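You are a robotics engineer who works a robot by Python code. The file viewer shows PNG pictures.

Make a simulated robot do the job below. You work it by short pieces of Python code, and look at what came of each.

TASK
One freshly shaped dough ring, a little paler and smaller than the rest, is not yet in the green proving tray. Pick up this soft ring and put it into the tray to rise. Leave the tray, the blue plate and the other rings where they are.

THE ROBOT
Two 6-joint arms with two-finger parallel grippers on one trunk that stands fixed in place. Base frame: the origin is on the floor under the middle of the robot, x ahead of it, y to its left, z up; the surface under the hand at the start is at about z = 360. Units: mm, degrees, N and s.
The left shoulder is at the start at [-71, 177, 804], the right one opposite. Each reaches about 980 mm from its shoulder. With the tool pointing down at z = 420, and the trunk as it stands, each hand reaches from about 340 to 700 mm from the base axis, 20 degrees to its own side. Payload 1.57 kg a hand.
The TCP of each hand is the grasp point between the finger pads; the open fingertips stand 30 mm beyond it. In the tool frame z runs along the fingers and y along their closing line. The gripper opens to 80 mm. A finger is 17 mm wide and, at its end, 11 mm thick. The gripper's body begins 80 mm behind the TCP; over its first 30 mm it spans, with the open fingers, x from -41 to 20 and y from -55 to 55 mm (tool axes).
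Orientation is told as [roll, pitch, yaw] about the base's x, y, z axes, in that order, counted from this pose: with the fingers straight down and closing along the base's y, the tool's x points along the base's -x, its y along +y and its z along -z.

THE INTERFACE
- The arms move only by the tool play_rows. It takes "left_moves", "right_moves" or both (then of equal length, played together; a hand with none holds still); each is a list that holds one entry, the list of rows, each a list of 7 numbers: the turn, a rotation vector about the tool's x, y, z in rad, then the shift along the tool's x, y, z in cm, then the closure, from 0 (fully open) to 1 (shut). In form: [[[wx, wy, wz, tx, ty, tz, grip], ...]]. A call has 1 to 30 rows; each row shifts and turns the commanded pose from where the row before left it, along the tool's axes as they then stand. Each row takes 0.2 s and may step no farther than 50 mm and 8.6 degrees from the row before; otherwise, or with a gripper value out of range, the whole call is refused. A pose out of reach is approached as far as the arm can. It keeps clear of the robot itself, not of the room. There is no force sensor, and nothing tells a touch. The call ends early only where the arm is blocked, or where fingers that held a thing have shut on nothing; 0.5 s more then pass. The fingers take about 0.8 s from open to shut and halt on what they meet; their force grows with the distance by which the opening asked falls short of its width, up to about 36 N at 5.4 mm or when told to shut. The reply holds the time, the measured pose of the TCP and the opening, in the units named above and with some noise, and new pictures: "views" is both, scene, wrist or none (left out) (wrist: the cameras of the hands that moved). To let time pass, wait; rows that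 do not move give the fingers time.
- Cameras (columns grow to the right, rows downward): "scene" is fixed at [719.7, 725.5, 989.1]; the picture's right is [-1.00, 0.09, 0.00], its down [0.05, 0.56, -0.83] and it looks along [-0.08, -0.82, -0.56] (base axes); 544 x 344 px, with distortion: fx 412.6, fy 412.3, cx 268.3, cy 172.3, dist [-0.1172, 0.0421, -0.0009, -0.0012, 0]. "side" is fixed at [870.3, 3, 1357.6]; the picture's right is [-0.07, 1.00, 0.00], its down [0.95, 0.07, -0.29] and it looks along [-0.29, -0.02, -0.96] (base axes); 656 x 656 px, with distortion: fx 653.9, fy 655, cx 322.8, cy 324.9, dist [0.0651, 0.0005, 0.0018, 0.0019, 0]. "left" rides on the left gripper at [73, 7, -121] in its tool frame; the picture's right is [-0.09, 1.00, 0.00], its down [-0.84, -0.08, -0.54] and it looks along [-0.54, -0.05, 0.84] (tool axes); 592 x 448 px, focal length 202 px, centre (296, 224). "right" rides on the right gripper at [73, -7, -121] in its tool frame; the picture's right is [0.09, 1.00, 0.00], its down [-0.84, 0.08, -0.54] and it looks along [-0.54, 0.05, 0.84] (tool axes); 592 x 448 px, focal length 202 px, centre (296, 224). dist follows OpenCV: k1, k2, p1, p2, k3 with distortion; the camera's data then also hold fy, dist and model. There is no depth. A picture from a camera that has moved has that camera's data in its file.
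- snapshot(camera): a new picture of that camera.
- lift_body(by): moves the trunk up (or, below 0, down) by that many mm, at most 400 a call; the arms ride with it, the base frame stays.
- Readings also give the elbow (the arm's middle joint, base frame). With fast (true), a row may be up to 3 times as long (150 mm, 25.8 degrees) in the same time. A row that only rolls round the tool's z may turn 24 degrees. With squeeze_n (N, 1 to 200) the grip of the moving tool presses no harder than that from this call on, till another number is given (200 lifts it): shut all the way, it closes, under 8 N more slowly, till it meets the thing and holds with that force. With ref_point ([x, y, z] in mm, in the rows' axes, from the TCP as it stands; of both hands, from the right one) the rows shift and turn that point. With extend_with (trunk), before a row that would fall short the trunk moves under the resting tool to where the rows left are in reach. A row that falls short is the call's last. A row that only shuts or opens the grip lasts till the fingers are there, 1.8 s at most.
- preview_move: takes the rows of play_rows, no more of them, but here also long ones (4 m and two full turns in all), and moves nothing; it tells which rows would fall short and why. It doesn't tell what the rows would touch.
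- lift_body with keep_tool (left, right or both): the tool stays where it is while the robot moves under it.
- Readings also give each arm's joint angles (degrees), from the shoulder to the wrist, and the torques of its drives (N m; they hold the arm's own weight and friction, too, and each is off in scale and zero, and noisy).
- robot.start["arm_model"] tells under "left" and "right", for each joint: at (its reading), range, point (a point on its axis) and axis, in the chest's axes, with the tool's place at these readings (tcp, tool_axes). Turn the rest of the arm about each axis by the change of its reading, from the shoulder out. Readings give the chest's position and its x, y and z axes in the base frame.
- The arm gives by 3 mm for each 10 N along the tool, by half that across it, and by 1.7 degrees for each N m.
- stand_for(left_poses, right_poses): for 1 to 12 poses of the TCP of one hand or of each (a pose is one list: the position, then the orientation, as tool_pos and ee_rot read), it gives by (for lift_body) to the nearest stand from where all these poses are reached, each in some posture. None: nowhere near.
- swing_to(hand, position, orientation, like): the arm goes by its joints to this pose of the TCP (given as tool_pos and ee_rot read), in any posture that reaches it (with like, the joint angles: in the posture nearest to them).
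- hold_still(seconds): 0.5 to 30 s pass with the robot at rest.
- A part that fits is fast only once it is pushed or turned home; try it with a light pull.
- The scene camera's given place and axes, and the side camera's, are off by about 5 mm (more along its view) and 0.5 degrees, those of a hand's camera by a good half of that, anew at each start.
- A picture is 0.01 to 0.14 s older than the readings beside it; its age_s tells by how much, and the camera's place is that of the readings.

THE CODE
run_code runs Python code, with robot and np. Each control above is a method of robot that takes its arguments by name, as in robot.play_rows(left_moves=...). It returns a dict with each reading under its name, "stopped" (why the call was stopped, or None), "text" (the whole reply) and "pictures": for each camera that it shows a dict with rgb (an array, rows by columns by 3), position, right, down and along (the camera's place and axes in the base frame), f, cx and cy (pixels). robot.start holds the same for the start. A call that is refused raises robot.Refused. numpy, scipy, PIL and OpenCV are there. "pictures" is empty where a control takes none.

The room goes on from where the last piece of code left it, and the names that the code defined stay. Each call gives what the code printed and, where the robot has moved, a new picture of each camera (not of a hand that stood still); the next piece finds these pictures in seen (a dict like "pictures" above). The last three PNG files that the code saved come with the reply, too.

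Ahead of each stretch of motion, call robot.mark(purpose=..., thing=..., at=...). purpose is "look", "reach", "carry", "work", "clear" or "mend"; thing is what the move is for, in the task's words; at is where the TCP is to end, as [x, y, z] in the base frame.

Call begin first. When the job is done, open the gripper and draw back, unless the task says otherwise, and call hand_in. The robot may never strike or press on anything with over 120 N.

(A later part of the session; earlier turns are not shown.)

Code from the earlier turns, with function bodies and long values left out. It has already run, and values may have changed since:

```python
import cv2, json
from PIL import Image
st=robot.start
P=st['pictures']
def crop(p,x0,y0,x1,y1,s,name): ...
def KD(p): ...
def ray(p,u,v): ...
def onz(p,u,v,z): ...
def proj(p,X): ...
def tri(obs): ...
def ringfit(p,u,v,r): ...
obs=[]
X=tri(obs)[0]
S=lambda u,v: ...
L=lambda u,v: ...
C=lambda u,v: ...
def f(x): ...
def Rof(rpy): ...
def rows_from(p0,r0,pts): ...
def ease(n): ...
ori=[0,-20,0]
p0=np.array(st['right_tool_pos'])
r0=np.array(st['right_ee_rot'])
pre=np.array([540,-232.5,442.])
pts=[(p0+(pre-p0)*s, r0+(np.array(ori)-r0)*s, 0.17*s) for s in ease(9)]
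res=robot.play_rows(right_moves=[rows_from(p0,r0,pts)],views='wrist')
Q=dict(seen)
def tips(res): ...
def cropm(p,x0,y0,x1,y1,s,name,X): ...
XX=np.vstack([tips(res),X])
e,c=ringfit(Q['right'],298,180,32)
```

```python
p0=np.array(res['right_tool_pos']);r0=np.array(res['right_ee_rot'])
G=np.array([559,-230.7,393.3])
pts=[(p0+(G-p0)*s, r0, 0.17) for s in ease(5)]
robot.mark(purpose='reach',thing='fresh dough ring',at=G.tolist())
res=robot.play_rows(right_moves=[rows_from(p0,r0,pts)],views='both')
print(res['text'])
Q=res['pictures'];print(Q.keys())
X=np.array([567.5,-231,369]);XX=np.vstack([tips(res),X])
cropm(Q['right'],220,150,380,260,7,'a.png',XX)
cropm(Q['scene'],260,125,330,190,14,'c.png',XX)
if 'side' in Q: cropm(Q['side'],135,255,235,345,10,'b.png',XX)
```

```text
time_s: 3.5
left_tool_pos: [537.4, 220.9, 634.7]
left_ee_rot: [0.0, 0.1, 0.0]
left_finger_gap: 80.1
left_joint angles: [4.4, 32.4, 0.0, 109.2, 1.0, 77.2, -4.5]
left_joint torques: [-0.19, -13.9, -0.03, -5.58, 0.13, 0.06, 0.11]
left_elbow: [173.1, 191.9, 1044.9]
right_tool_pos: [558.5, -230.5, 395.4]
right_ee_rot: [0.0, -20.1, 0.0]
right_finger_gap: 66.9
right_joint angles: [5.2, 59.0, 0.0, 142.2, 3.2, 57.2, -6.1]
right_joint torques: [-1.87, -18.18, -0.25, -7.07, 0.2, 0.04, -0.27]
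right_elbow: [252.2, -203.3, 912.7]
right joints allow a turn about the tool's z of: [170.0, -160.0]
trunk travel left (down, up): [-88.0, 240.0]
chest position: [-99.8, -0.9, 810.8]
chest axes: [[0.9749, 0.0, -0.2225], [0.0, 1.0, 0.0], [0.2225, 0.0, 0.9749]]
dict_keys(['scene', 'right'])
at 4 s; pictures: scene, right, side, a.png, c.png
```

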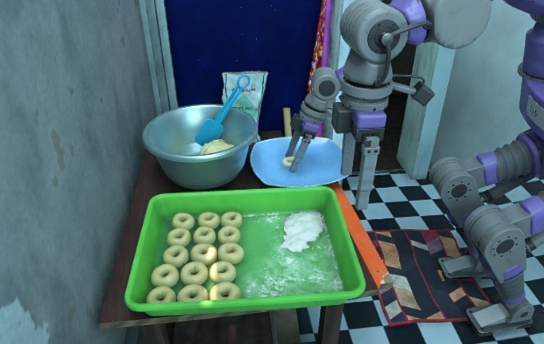

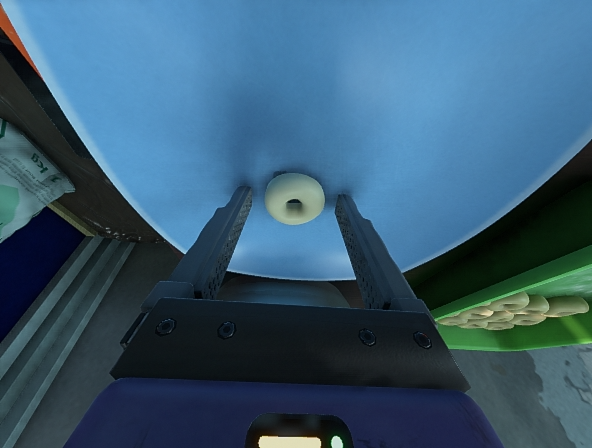

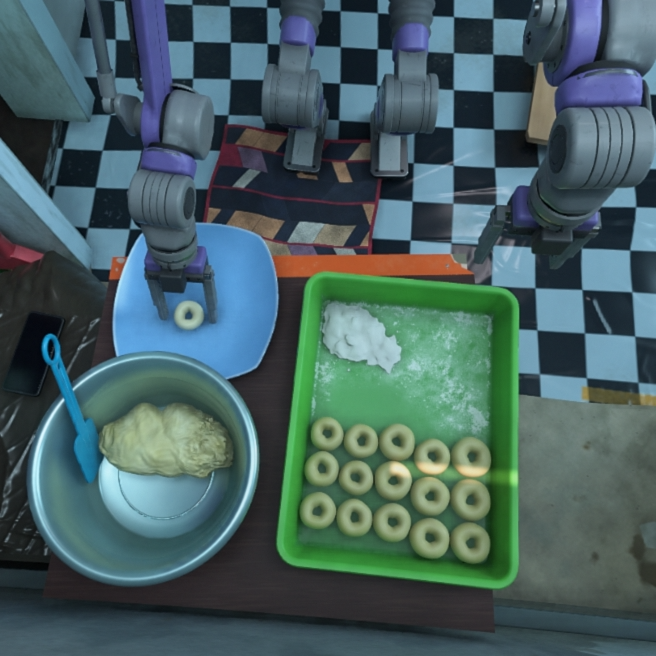

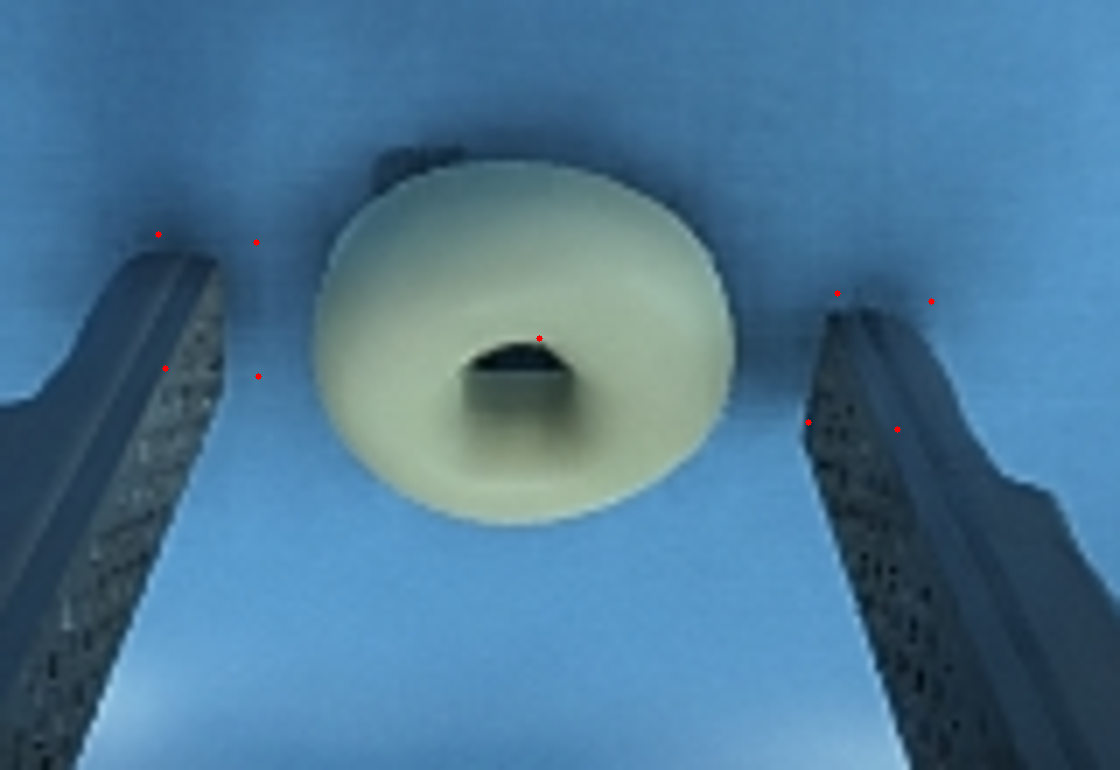

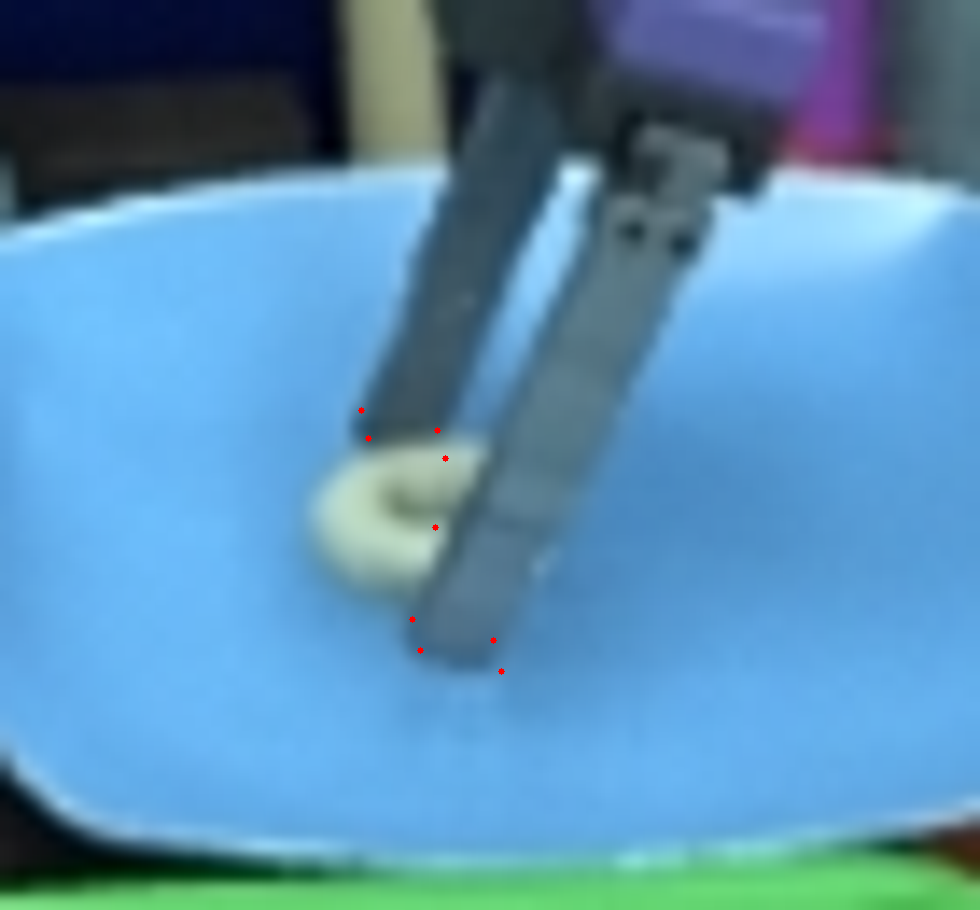

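```python
R=Rof(res['right_ee_rot'])
d=R.T@np.array([0.5,0.3,-1.0])/10
robot.mark(purpose='reach',thing='fresh dough ring',at=[559,-230.3,394.2])
rows=[[0,0,0,*map(float,d),0.28],[0,0,0,0,0,0,0.52],[0,0,0,0,0,0,0.52]]
res=robot.play_rows(right_moves=[rows],views='both',squeeze_n=3)
print(res['text'])
Q=res['pictures']
crop(Q['right'],220,150,380,260,7,'a.png')
crop(Q['scene'],260,125,330,190,14,'c.png')
```

```text
time_s: 6.2
left_tool_pos: [537.3, 221.0, 634.7]
left_ee_rot: [0.0, 0.1, 0.0]
left_finger_gap: 80.1
left_joint angles: [4.4, 32.4, 0.0, 109.2, 1.0, 77.2, -4.5]
left_joint torques: [-0.69, -13.96, -0.17, -5.58, 0.19, -0.05, 0.14]
left_elbow: [173.1, 191.9, 1044.9]
right_tool_pos: [558.2, -230.4, 395.2]
right_ee_rot: [0.1, -20.5, 0.0]
right_finger_gap: 37.7
right_joint angles: [5.2, 59.0, 0.0, 142.5, 3.4, 57.0, -6.3]
right_joint torques: [-2.5, -17.07, -0.17, -5.84, -0.05, 0.24, -0.24]
right_elbow: [252.2, -203.3, 912.7]
right joints allow a turn about the tool's z of: [170.0, -160.0]
trunk travel left (down, up): [-88.0, 240.0]
chest position: [-100.0, -0.8, 810.7]
chest axes: [[0.975, 0.0, -0.2222], [0.0, 1.0, -0.0001], [0.2222, 0.0001, 0.975]]
at 6 s; pictures: scene, right, side, a.png, c.png
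```

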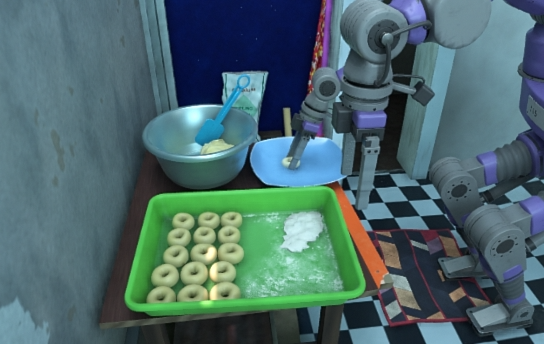

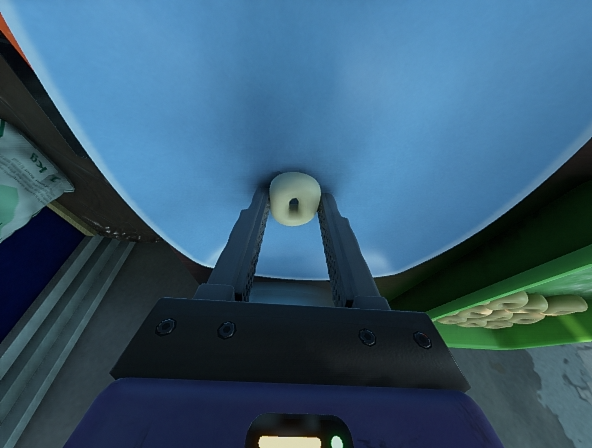

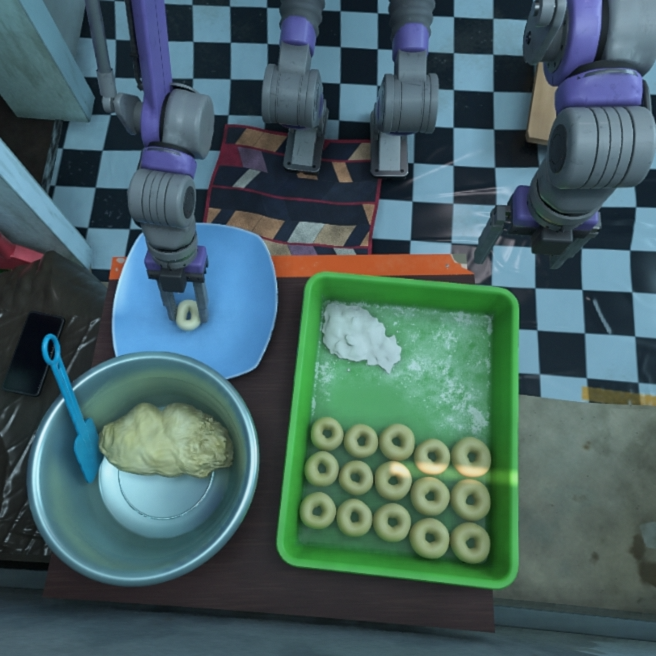

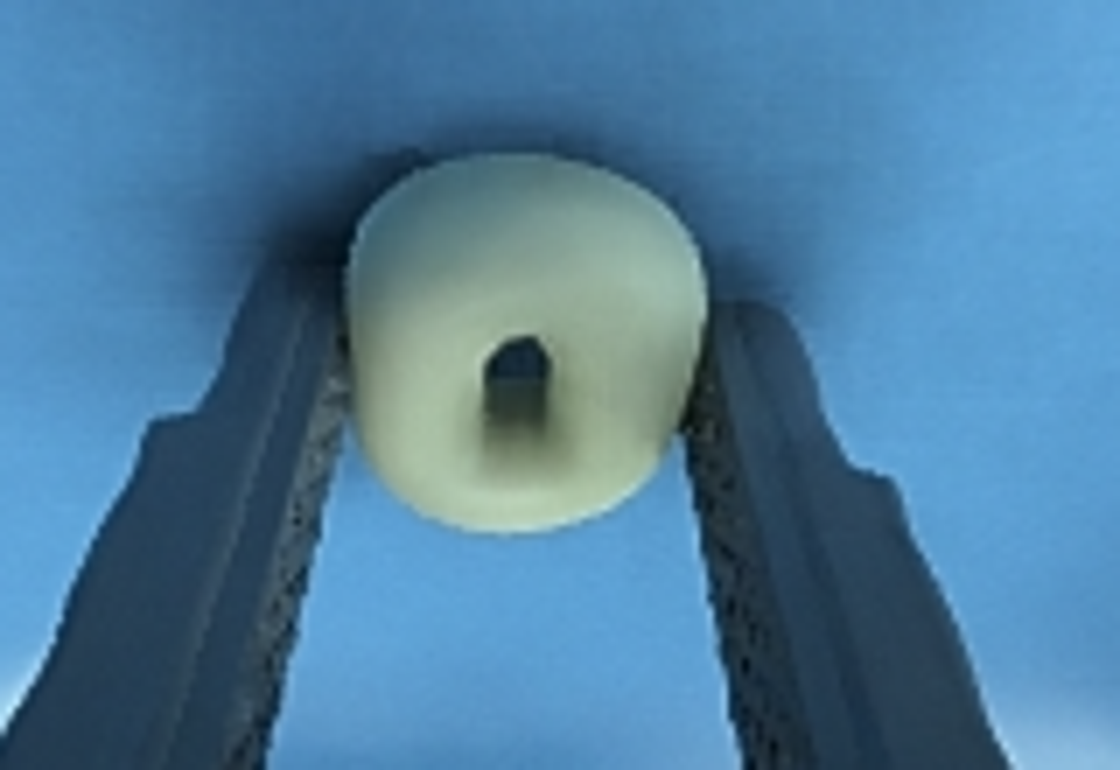

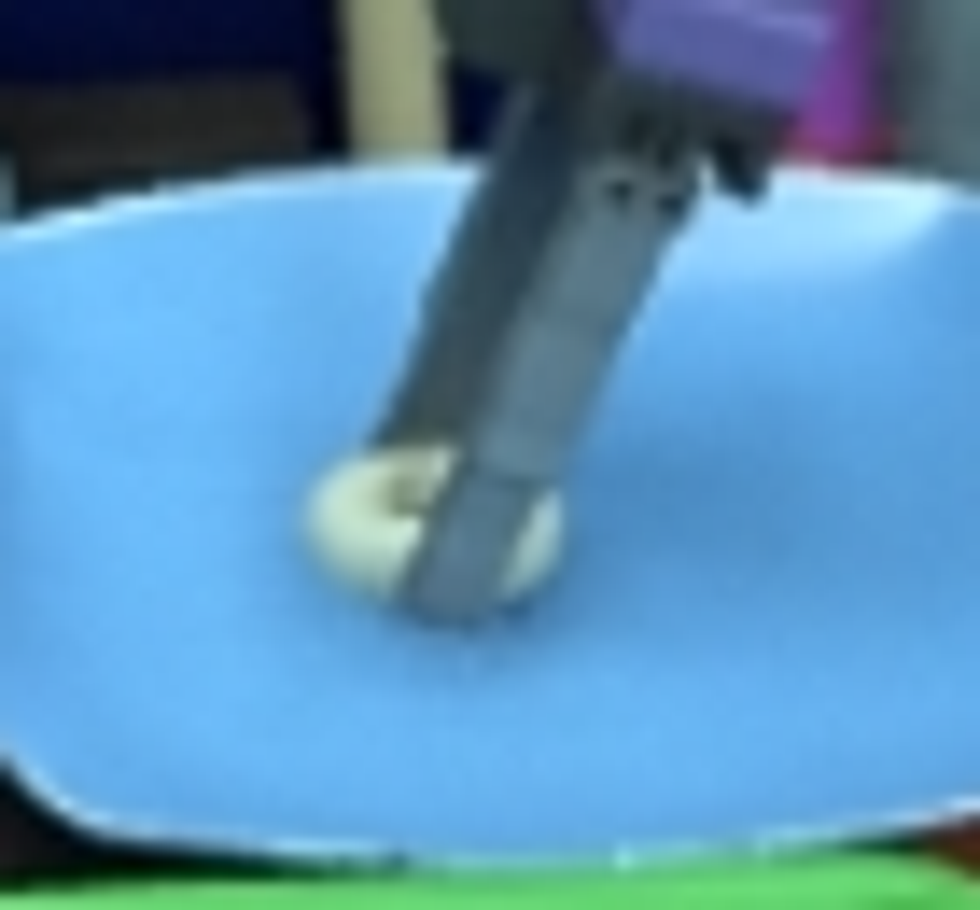

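```python
cmd=np.array([558.8,-229.8,393.6]); ori=[0,-20,0]
U=np.array([562,-222,452.])
robot.mark(purpose='carry',thing='fresh dough ring',at=[671,55,394])
pts=[(np.array([*(cmd[:2]+(U-cmd)[:2]*s**3),cmd[2]+(U-cmd)[2]*s]),ori,0.52) for s in ease(5)]
res=robot.play_rows(right_moves=[rows_from(cmd,ori,pts)],views='both');cmd=U
print(res['text'])
Q=res['pictures']
crop(Q['right'],220,150,380,260,7,'a.png')
crop(Q['scene'],260,110,330,175,14,'c.png')
```

```text
time_s: 7.7
left_tool_pos: [537.4, 221.0, 634.7]
left_ee_rot: [0.0, 0.1, 0.0]
left_finger_gap: 80.1
left_joint angles: [4.4, 32.4, 0.0, 109.2, 1.0, 77.2, -4.5]
left_joint torques: [-0.5, -13.73, 0.28, -5.75, 0.04, 0.06, 0.08]
left_elbow: [173.1, 191.9, 1044.9]
right_tool_pos: [560.9, -222.0, 452.6]
right_ee_rot: [0.1, -20.4, 0.0]
right_finger_gap: 37.5
right_joint angles: [4.6, 50.6, 0.0, 138.2, 3.0, 57.0, -5.4]
right_joint torques: [-2.05, -17.03, -0.13, -6.99, 0.0, -0.05, -0.19]
right_elbow: [235.4, -202.0, 957.5]
right joints allow a turn about the tool's z of: [170.0, -160.0]
trunk travel left (down, up): [-88.0, 240.0]
chest position: [-99.9, -0.9, 810.8]
chest axes: [[0.975, 0.0, -0.2223], [0.0, 1.0, -0.0001], [0.2223, 0.0001, 0.975]]
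at 8 s; pictures: scene, right, side, a.png, c.png
```

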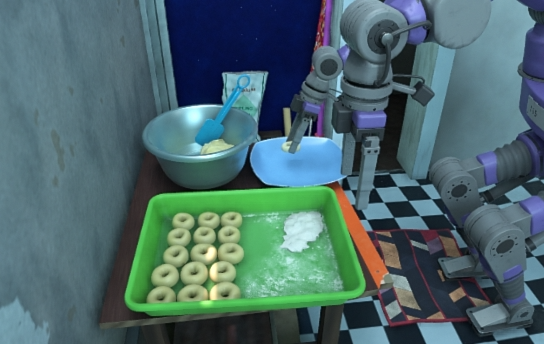

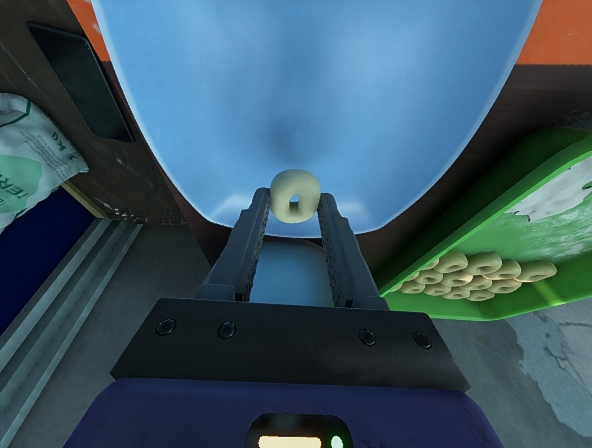

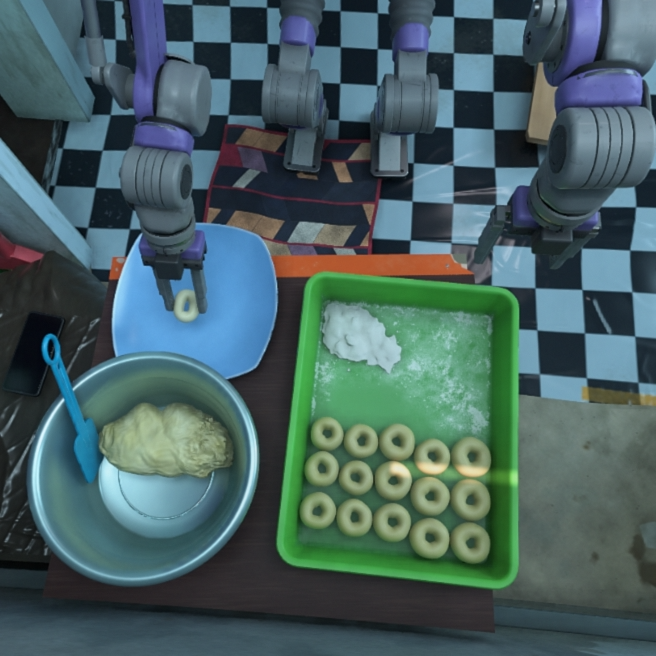

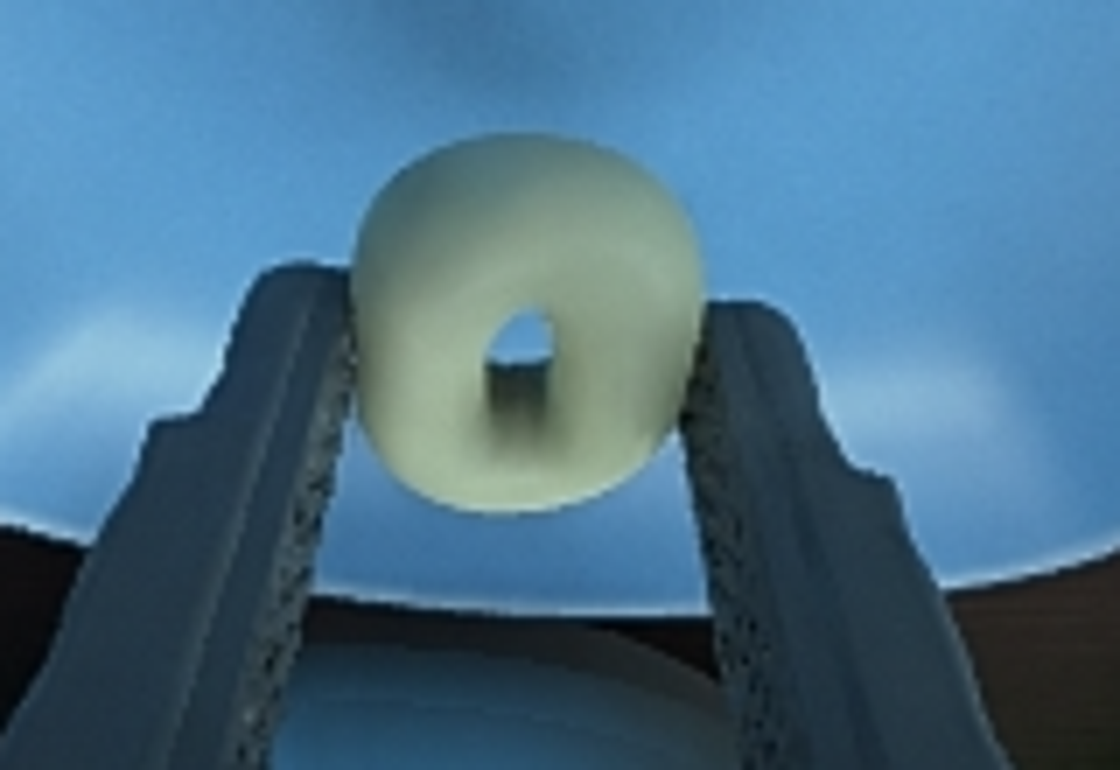

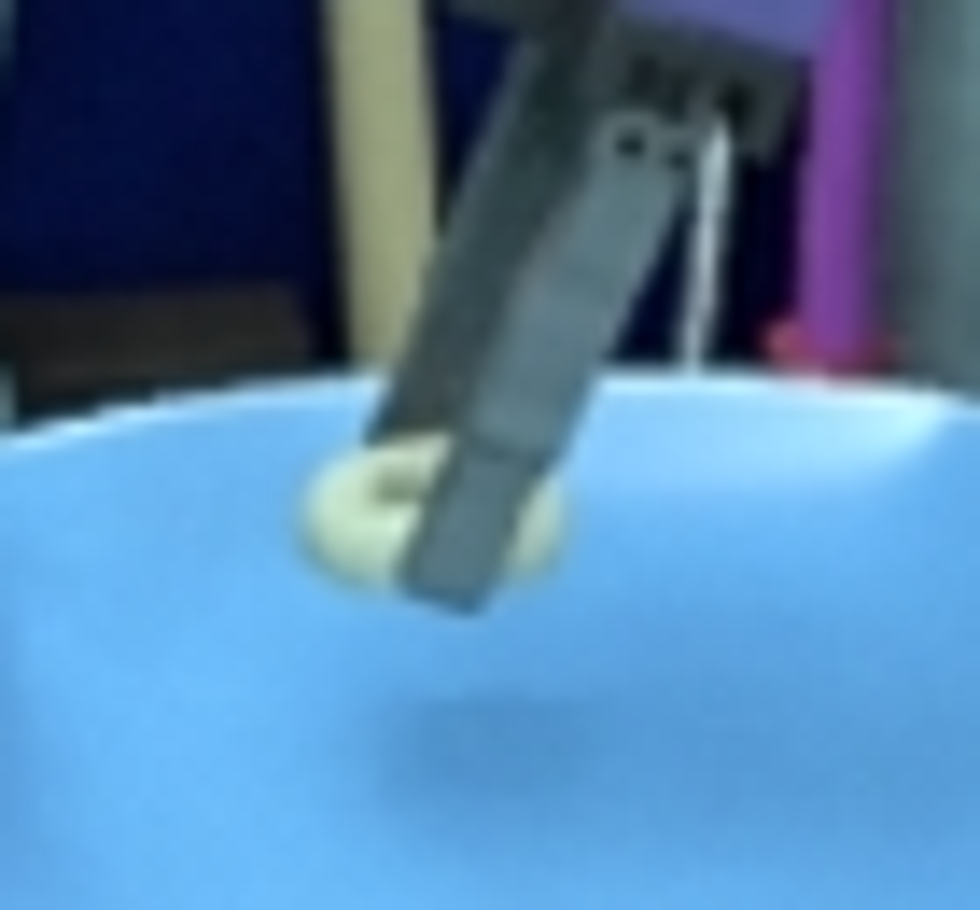

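```python
from scipy.interpolate import PchipInterpolator
W=np.array([cmd,[576,-185,474],[612,-100,488],[648,-10,486],[666,40,462],[671,55,412]],float)
sl=np.r_[0,np.cumsum(np.linalg.norm(np.diff(W,axis=0),axis=1))]
sp=PchipInterpolator(sl/sl[-1],W)
pts=[(sp(s),ori,0.52) for s in ease(14)]
rows=rows_from(cmd,ori,pts)
print(np.array([p[0] for p in pts]).round())
pv=robot.preview_move(right_moves=[rows_from(cmd,ori,pts+[([671,55,388],ori,0.52)])]);print(pv['text'])
if 'every row is in reach' in pv['text']:
    robot.mark(purpose='carry',thing='fresh dough ring',at=[671,55,394])
    res=robot.play_rows(right_moves=[rows],views='both');cmd=W[-1]
    print(res['text'])
    Q=res['pictures']
    crop(Q['right'],150,40,480,300,4,'a.png')
    crop(Q['scene'],210,185,310,265,10,'c.png')
```

```text
[[ 563. -219.  455.]
 [ 567. -208.  462.]
 [ 574. -191.  472.]
 [ 583. -168.  479.]
 [ 596. -138.  485.]
 [ 610. -104.  488.]
 [ 625.  -68.  488.]
 [ 640.  -32.  487.]
 [ 652.    2.  484.]
 [ 663.   32.  469.]
 [ 668.   46.  452.]
 [ 670.   53.  432.]
 [ 671.   55.  417.]
 [ 671.   55.  412.]]
every row is in reach
time_s: 10.9
left_tool_pos: [537.4, 220.9, 634.7]
left_ee_rot: [0.0, 0.1, 0.0]
left_finger_gap: 80.1
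left_joint angles: [4.4, 32.4, 0.0, 109.2, 1.0, 77.2, -4.5]
left_joint torques: [-0.75, -13.75, 0.49, -5.54, 0.22, 0.05, 0.08]
left_elbow: [173.1, 191.9, 1044.9]
right_tool_pos: [672.7, 54.6, 411.4]
right_ee_rot: [0.1, -20.4, 0.0]
right_finger_gap: 37.5
right_joint angles: [-18.5, 76.3, 0.0, 111.0, -11.7, 58.8, 21.8]
right_joint torques: [-4.69, -21.75, -0.2, -11.51, -0.24, -0.09, -0.28]
right_elbow: [255.8, -69.9, 810.5]
right joints allow a turn about the tool's z of: [150.0, -190.0]
trunk travel left (down, up): [-88.0, 240.0]
chest position: [-99.8, -0.9, 810.8]
chest axes: [[0.9749, 0.0, -0.2225], [0.0, 1.0, 0.0], [0.2225, 0.0, 0.9749]]
at 11 s; pictures: scene, right, side, a.png, c.png
```

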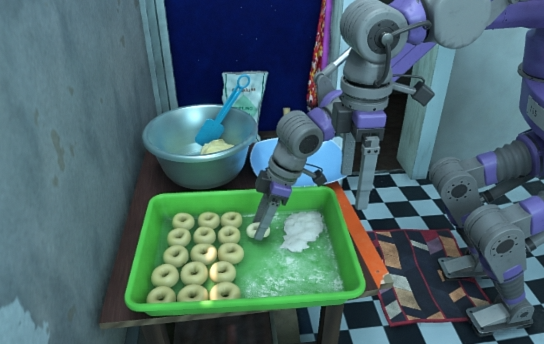

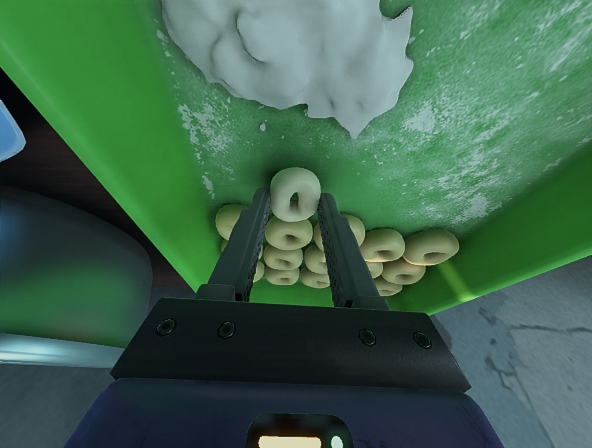

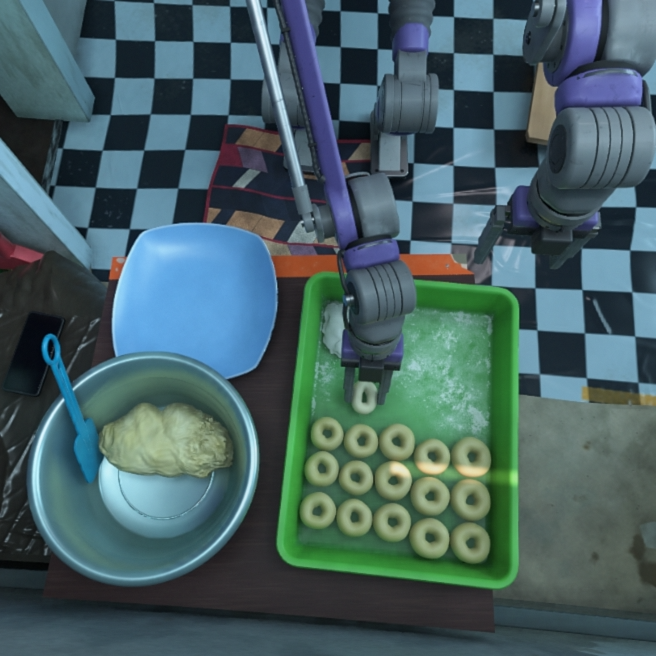

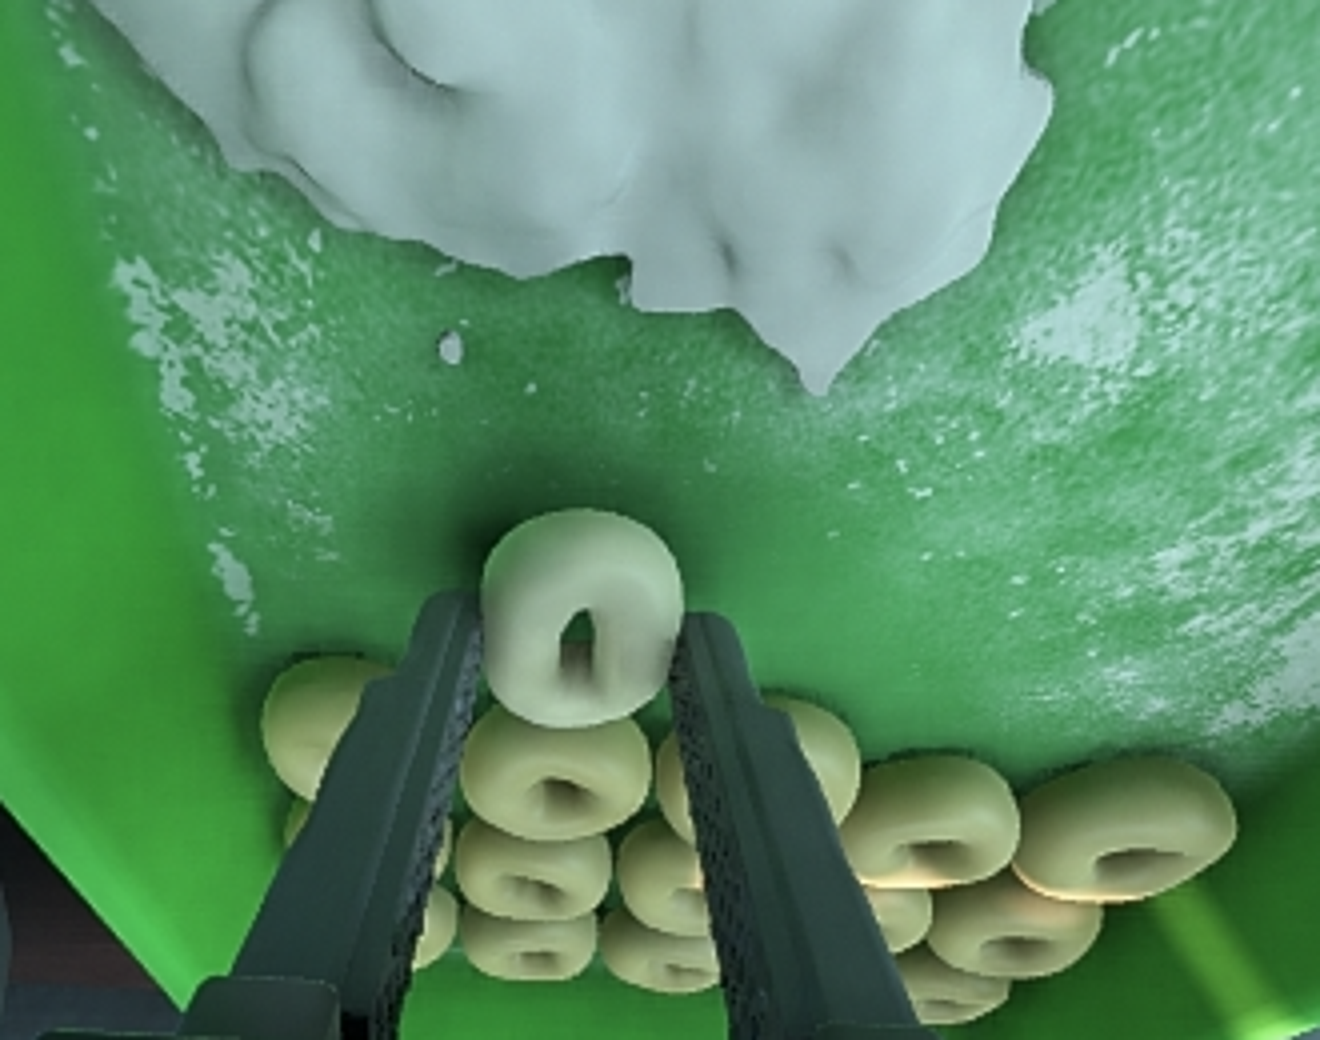

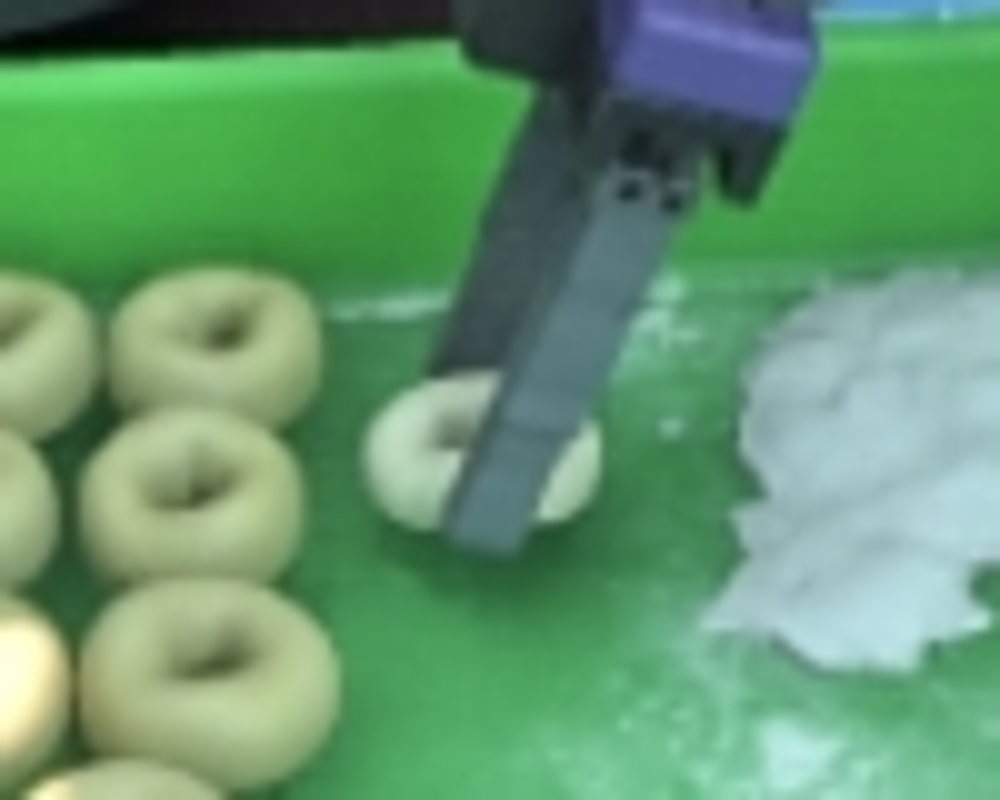

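```python
Rw=lambda u,v:(seen['right'],150+(u+.5)/4-.5,40+(v+.5)/4-.5)
C2=lambda u,v:(Q['scene'],210+(u+.5)/10-.5,185+(v+.5)/10-.5)
print('dot',tri([Rw(451,347),C2(671,427),S(251,329),L(360,351)]),tri([Rw(451,347),C2(671,427)]),tri([C2(671,427),S(251,329)]))
print('tip',tri([Rw(820,396),C2(700,627),S(372,339)]),tri([Rw(820,396),C2(700,627)]))
print('blob',tri([Rw(1090,322),C2(803,752),S(446,318),L(543,307)]),tri([Rw(1090,322),C2(803,752)]))
print('streak',tri([Rw(234,575),C2(400,303),S(146,428)]))
print('held ring',tri([Rw(582,617),C2(482,450),(seen['side'],364.5,396.5)]))
cropm(seen['scene'],210,185,310,265,10,'c.png',tips(res))
```

```text
dot (array([636. ,  26.5, 361. ]), [1.7, 1.2, 1.4, 2.1]) (array([635.8,  27.6, 363.6]), [0.6, 0.6]) (array([636.2,  25.9, 361.1]), [1.2, 1.2])
tip (array([637.5,  91.4, 363.6]), [2.4, 1.7, 3.0]) (array([636.9,  93.6, 365.1]), [0.7, 0.7])
blob (array([620.5, 130.1, 362.4]), [3.9, 1.5, 5.2, 2.5]) (array([619.8, 132.8, 365.6]), [0.4, 0.4])
streak (array([694. , -24.1, 363.1]), [1.5, 1.6, 0.8])
held ring (array([680.9,  53.3, 382.3]), [1.3, 1.2, 1.7])
at 11 s; pictures: c.png
```

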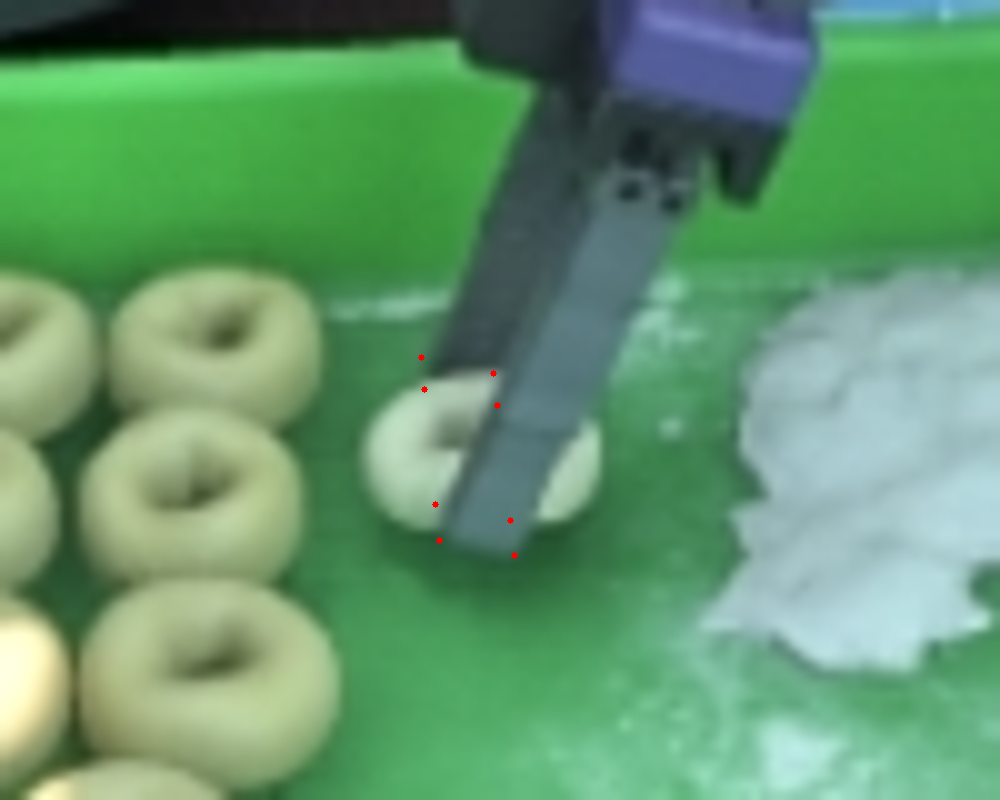

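```python
T=np.array([671,55,396.3])
robot.mark(purpose='carry',thing='fresh dough ring',at=T.tolist())
pts=[(cmd+(T-cmd)*s,ori,0.52) for s in ease(4)]
res=robot.play_rows(right_moves=[rows_from(cmd,ori,pts)],views='both');cmd=T
print(res['text'])
Q=res['pictures']
crop(Q['right'],220,150,380,260,7,'a.png')
crop(Q['scene'],210,185,310,265,10,'c.png')
```

```text
time_s: 12.0
left_tool_pos: [537.4, 220.9, 634.7]
left_ee_rot: [0.0, 0.1, 0.0]
left_finger_gap: 80.1
left_joint angles: [4.4, 32.4, 0.0, 109.2, 1.0, 77.2, -4.5]
left_joint torques: [-0.29, -13.87, 0.43, -5.41, 0.15, 0.0, 0.13]
left_elbow: [173.1, 191.9, 1044.9]
right_tool_pos: [673.4, 54.7, 397.6]
right_ee_rot: [0.1, -20.4, 0.0]
right_finger_gap: 37.5
right_joint angles: [-18.4, 78.8, 0.0, 110.9, -11.7, 58.8, 21.7]
right_joint torques: [-5.36, -20.97, -0.04, -11.13, -0.23, 0.06, -0.21]
right_elbow: [258.0, -71.4, 798.4]
right joints allow a turn about the tool's z of: [150.0, -190.0]
trunk travel left (down, up): [-88.0, 240.0]
chest position: [-99.8, -0.9, 810.8]
chest axes: [[0.9749, 0.0, -0.2224], [0.0, 1.0, 0.0], [0.2224, 0.0, 0.9749]]
at 12 s; pictures: scene, right, side, a.png, c.png
```

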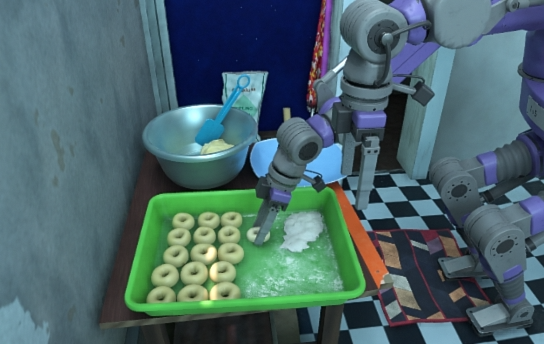

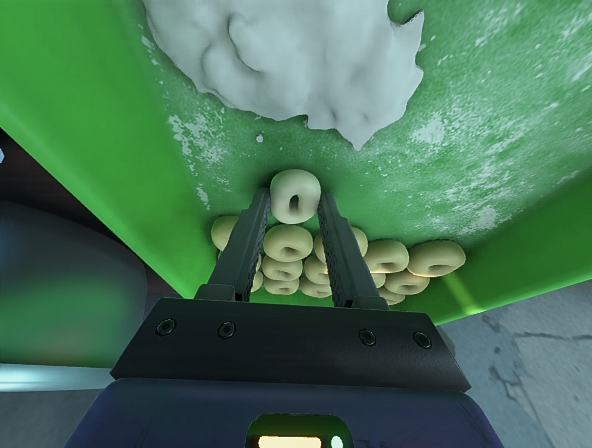

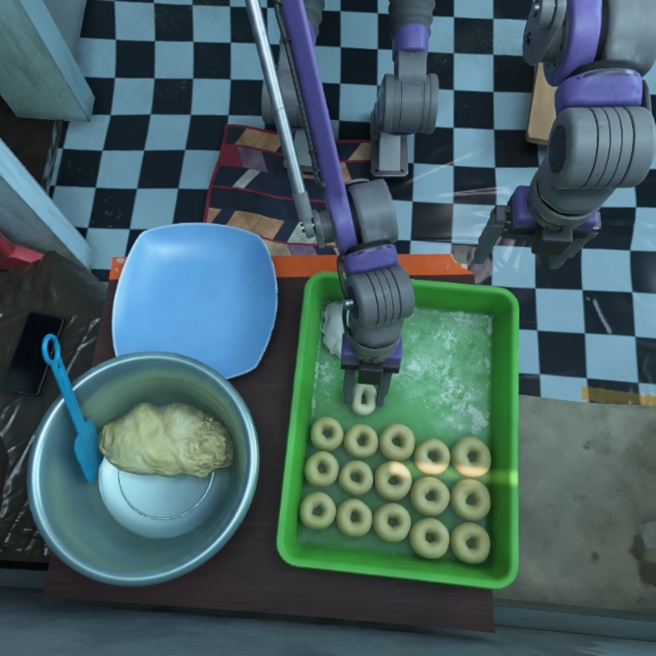

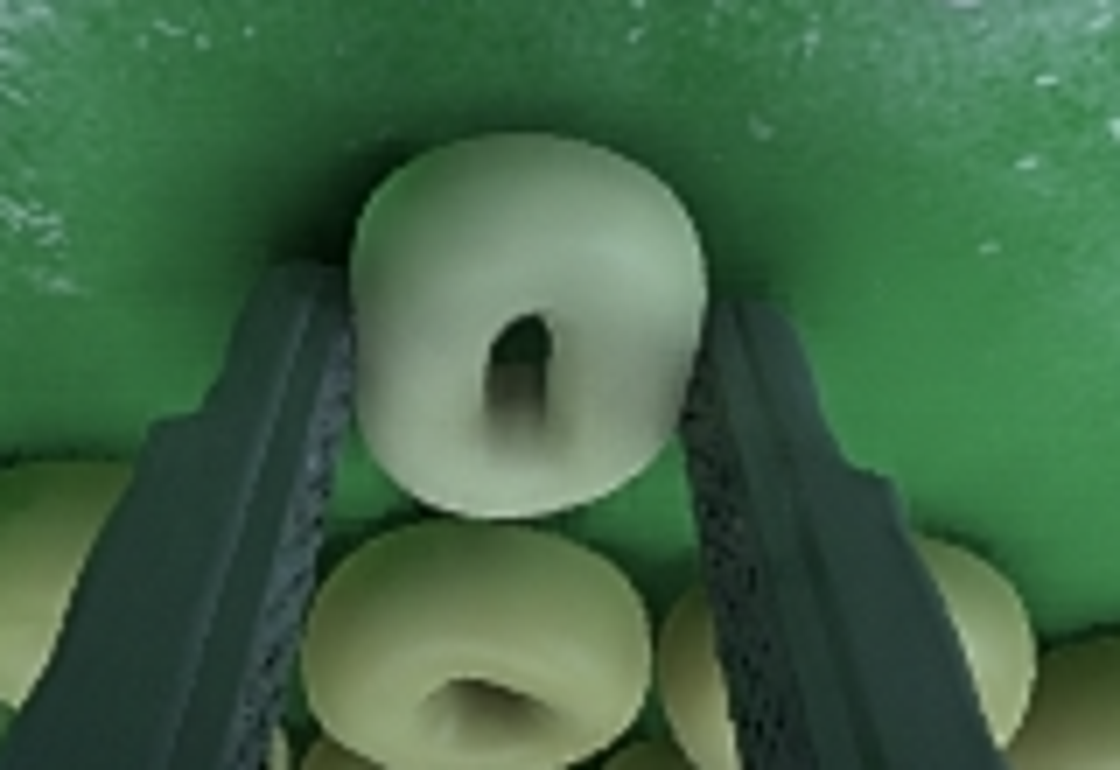

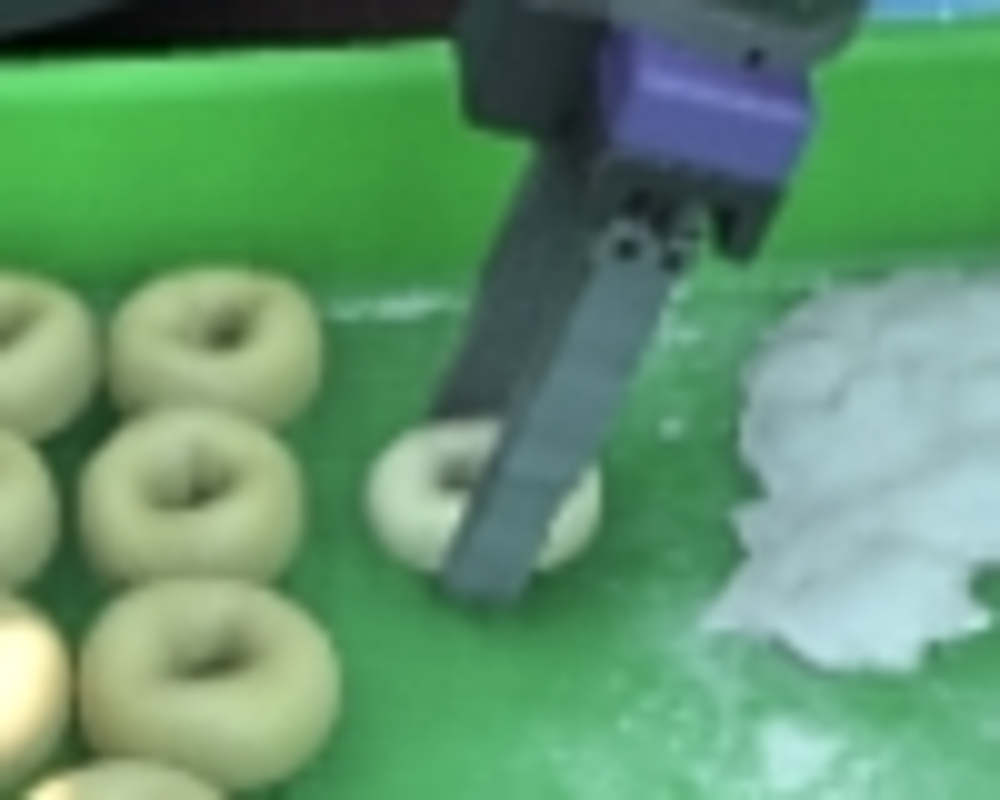

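```python
E=np.array([625,45,525.])
robot.mark(purpose='clear',thing='fresh dough ring',at=E.tolist())
pts=[(cmd,ori,0.18)]+[(np.array([cmd[0]+(E-cmd)[0]*s,cmd[1]+(E-cmd)[1]*s*s,cmd[2]+(E-cmd)[2]*s]),ori,0.18*max(0,1-2*s)) for s in ease(7)]
res=robot.play_rows(right_moves=[rows_from(cmd,ori,pts)],views='both');cmd=E
print(res['text'])
Q=res['pictures']
crop(Q['right'],220,120,380,230,7,'a.png')
crop(Q['scene'],210,185,310,265,10,'c.png')
sd=robot.snapshot(camera='side')['pictures']['side']
Image.fromarray(np.hstack([P['side']['rgb'][200:610,20:540],sd['rgb'][200:610,20:540]])).resize((1560,615),Image.BICUBIC).save('b.png')
```

```text
time_s: 14.5
left_tool_pos: [537.5, 220.9, 634.6]
left_ee_rot: [0.0, 0.1, 0.0]
left_finger_gap: 80.1
left_joint angles: [4.4, 32.4, 0.0, 109.2, 1.0, 77.2, -4.5]
left_joint torques: [-0.42, -14.29, 0.23, -6.17, 0.2, -0.01, 0.03]
left_elbow: [173.1, 191.9, 1044.9]
right_tool_pos: [626.0, 42.9, 526.5]
right_ee_rot: [0.1, -20.2, 0.0]
right_finger_gap: 79.9
right_joint angles: [-19.4, 52.8, 0.0, 116.1, -12.1, 59.0, 22.8]
right_joint torques: [-4.84, -19.89, 0.24, -10.35, -0.25, 0.04, -0.18]
right_elbow: [225.8, -87.4, 950.3]
right joints allow a turn about the tool's z of: [150.0, -190.0]
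trunk travel left (down, up): [-88.0, 240.0]
chest position: [-99.8, -0.9, 810.7]
chest axes: [[0.9749, 0.0, -0.2225], [0.0, 1.0, 0.0], [0.2225, 0.0, 0.9749]]
at 14 s; pictures: scene, right, side, a.png, c.png, b.png
```

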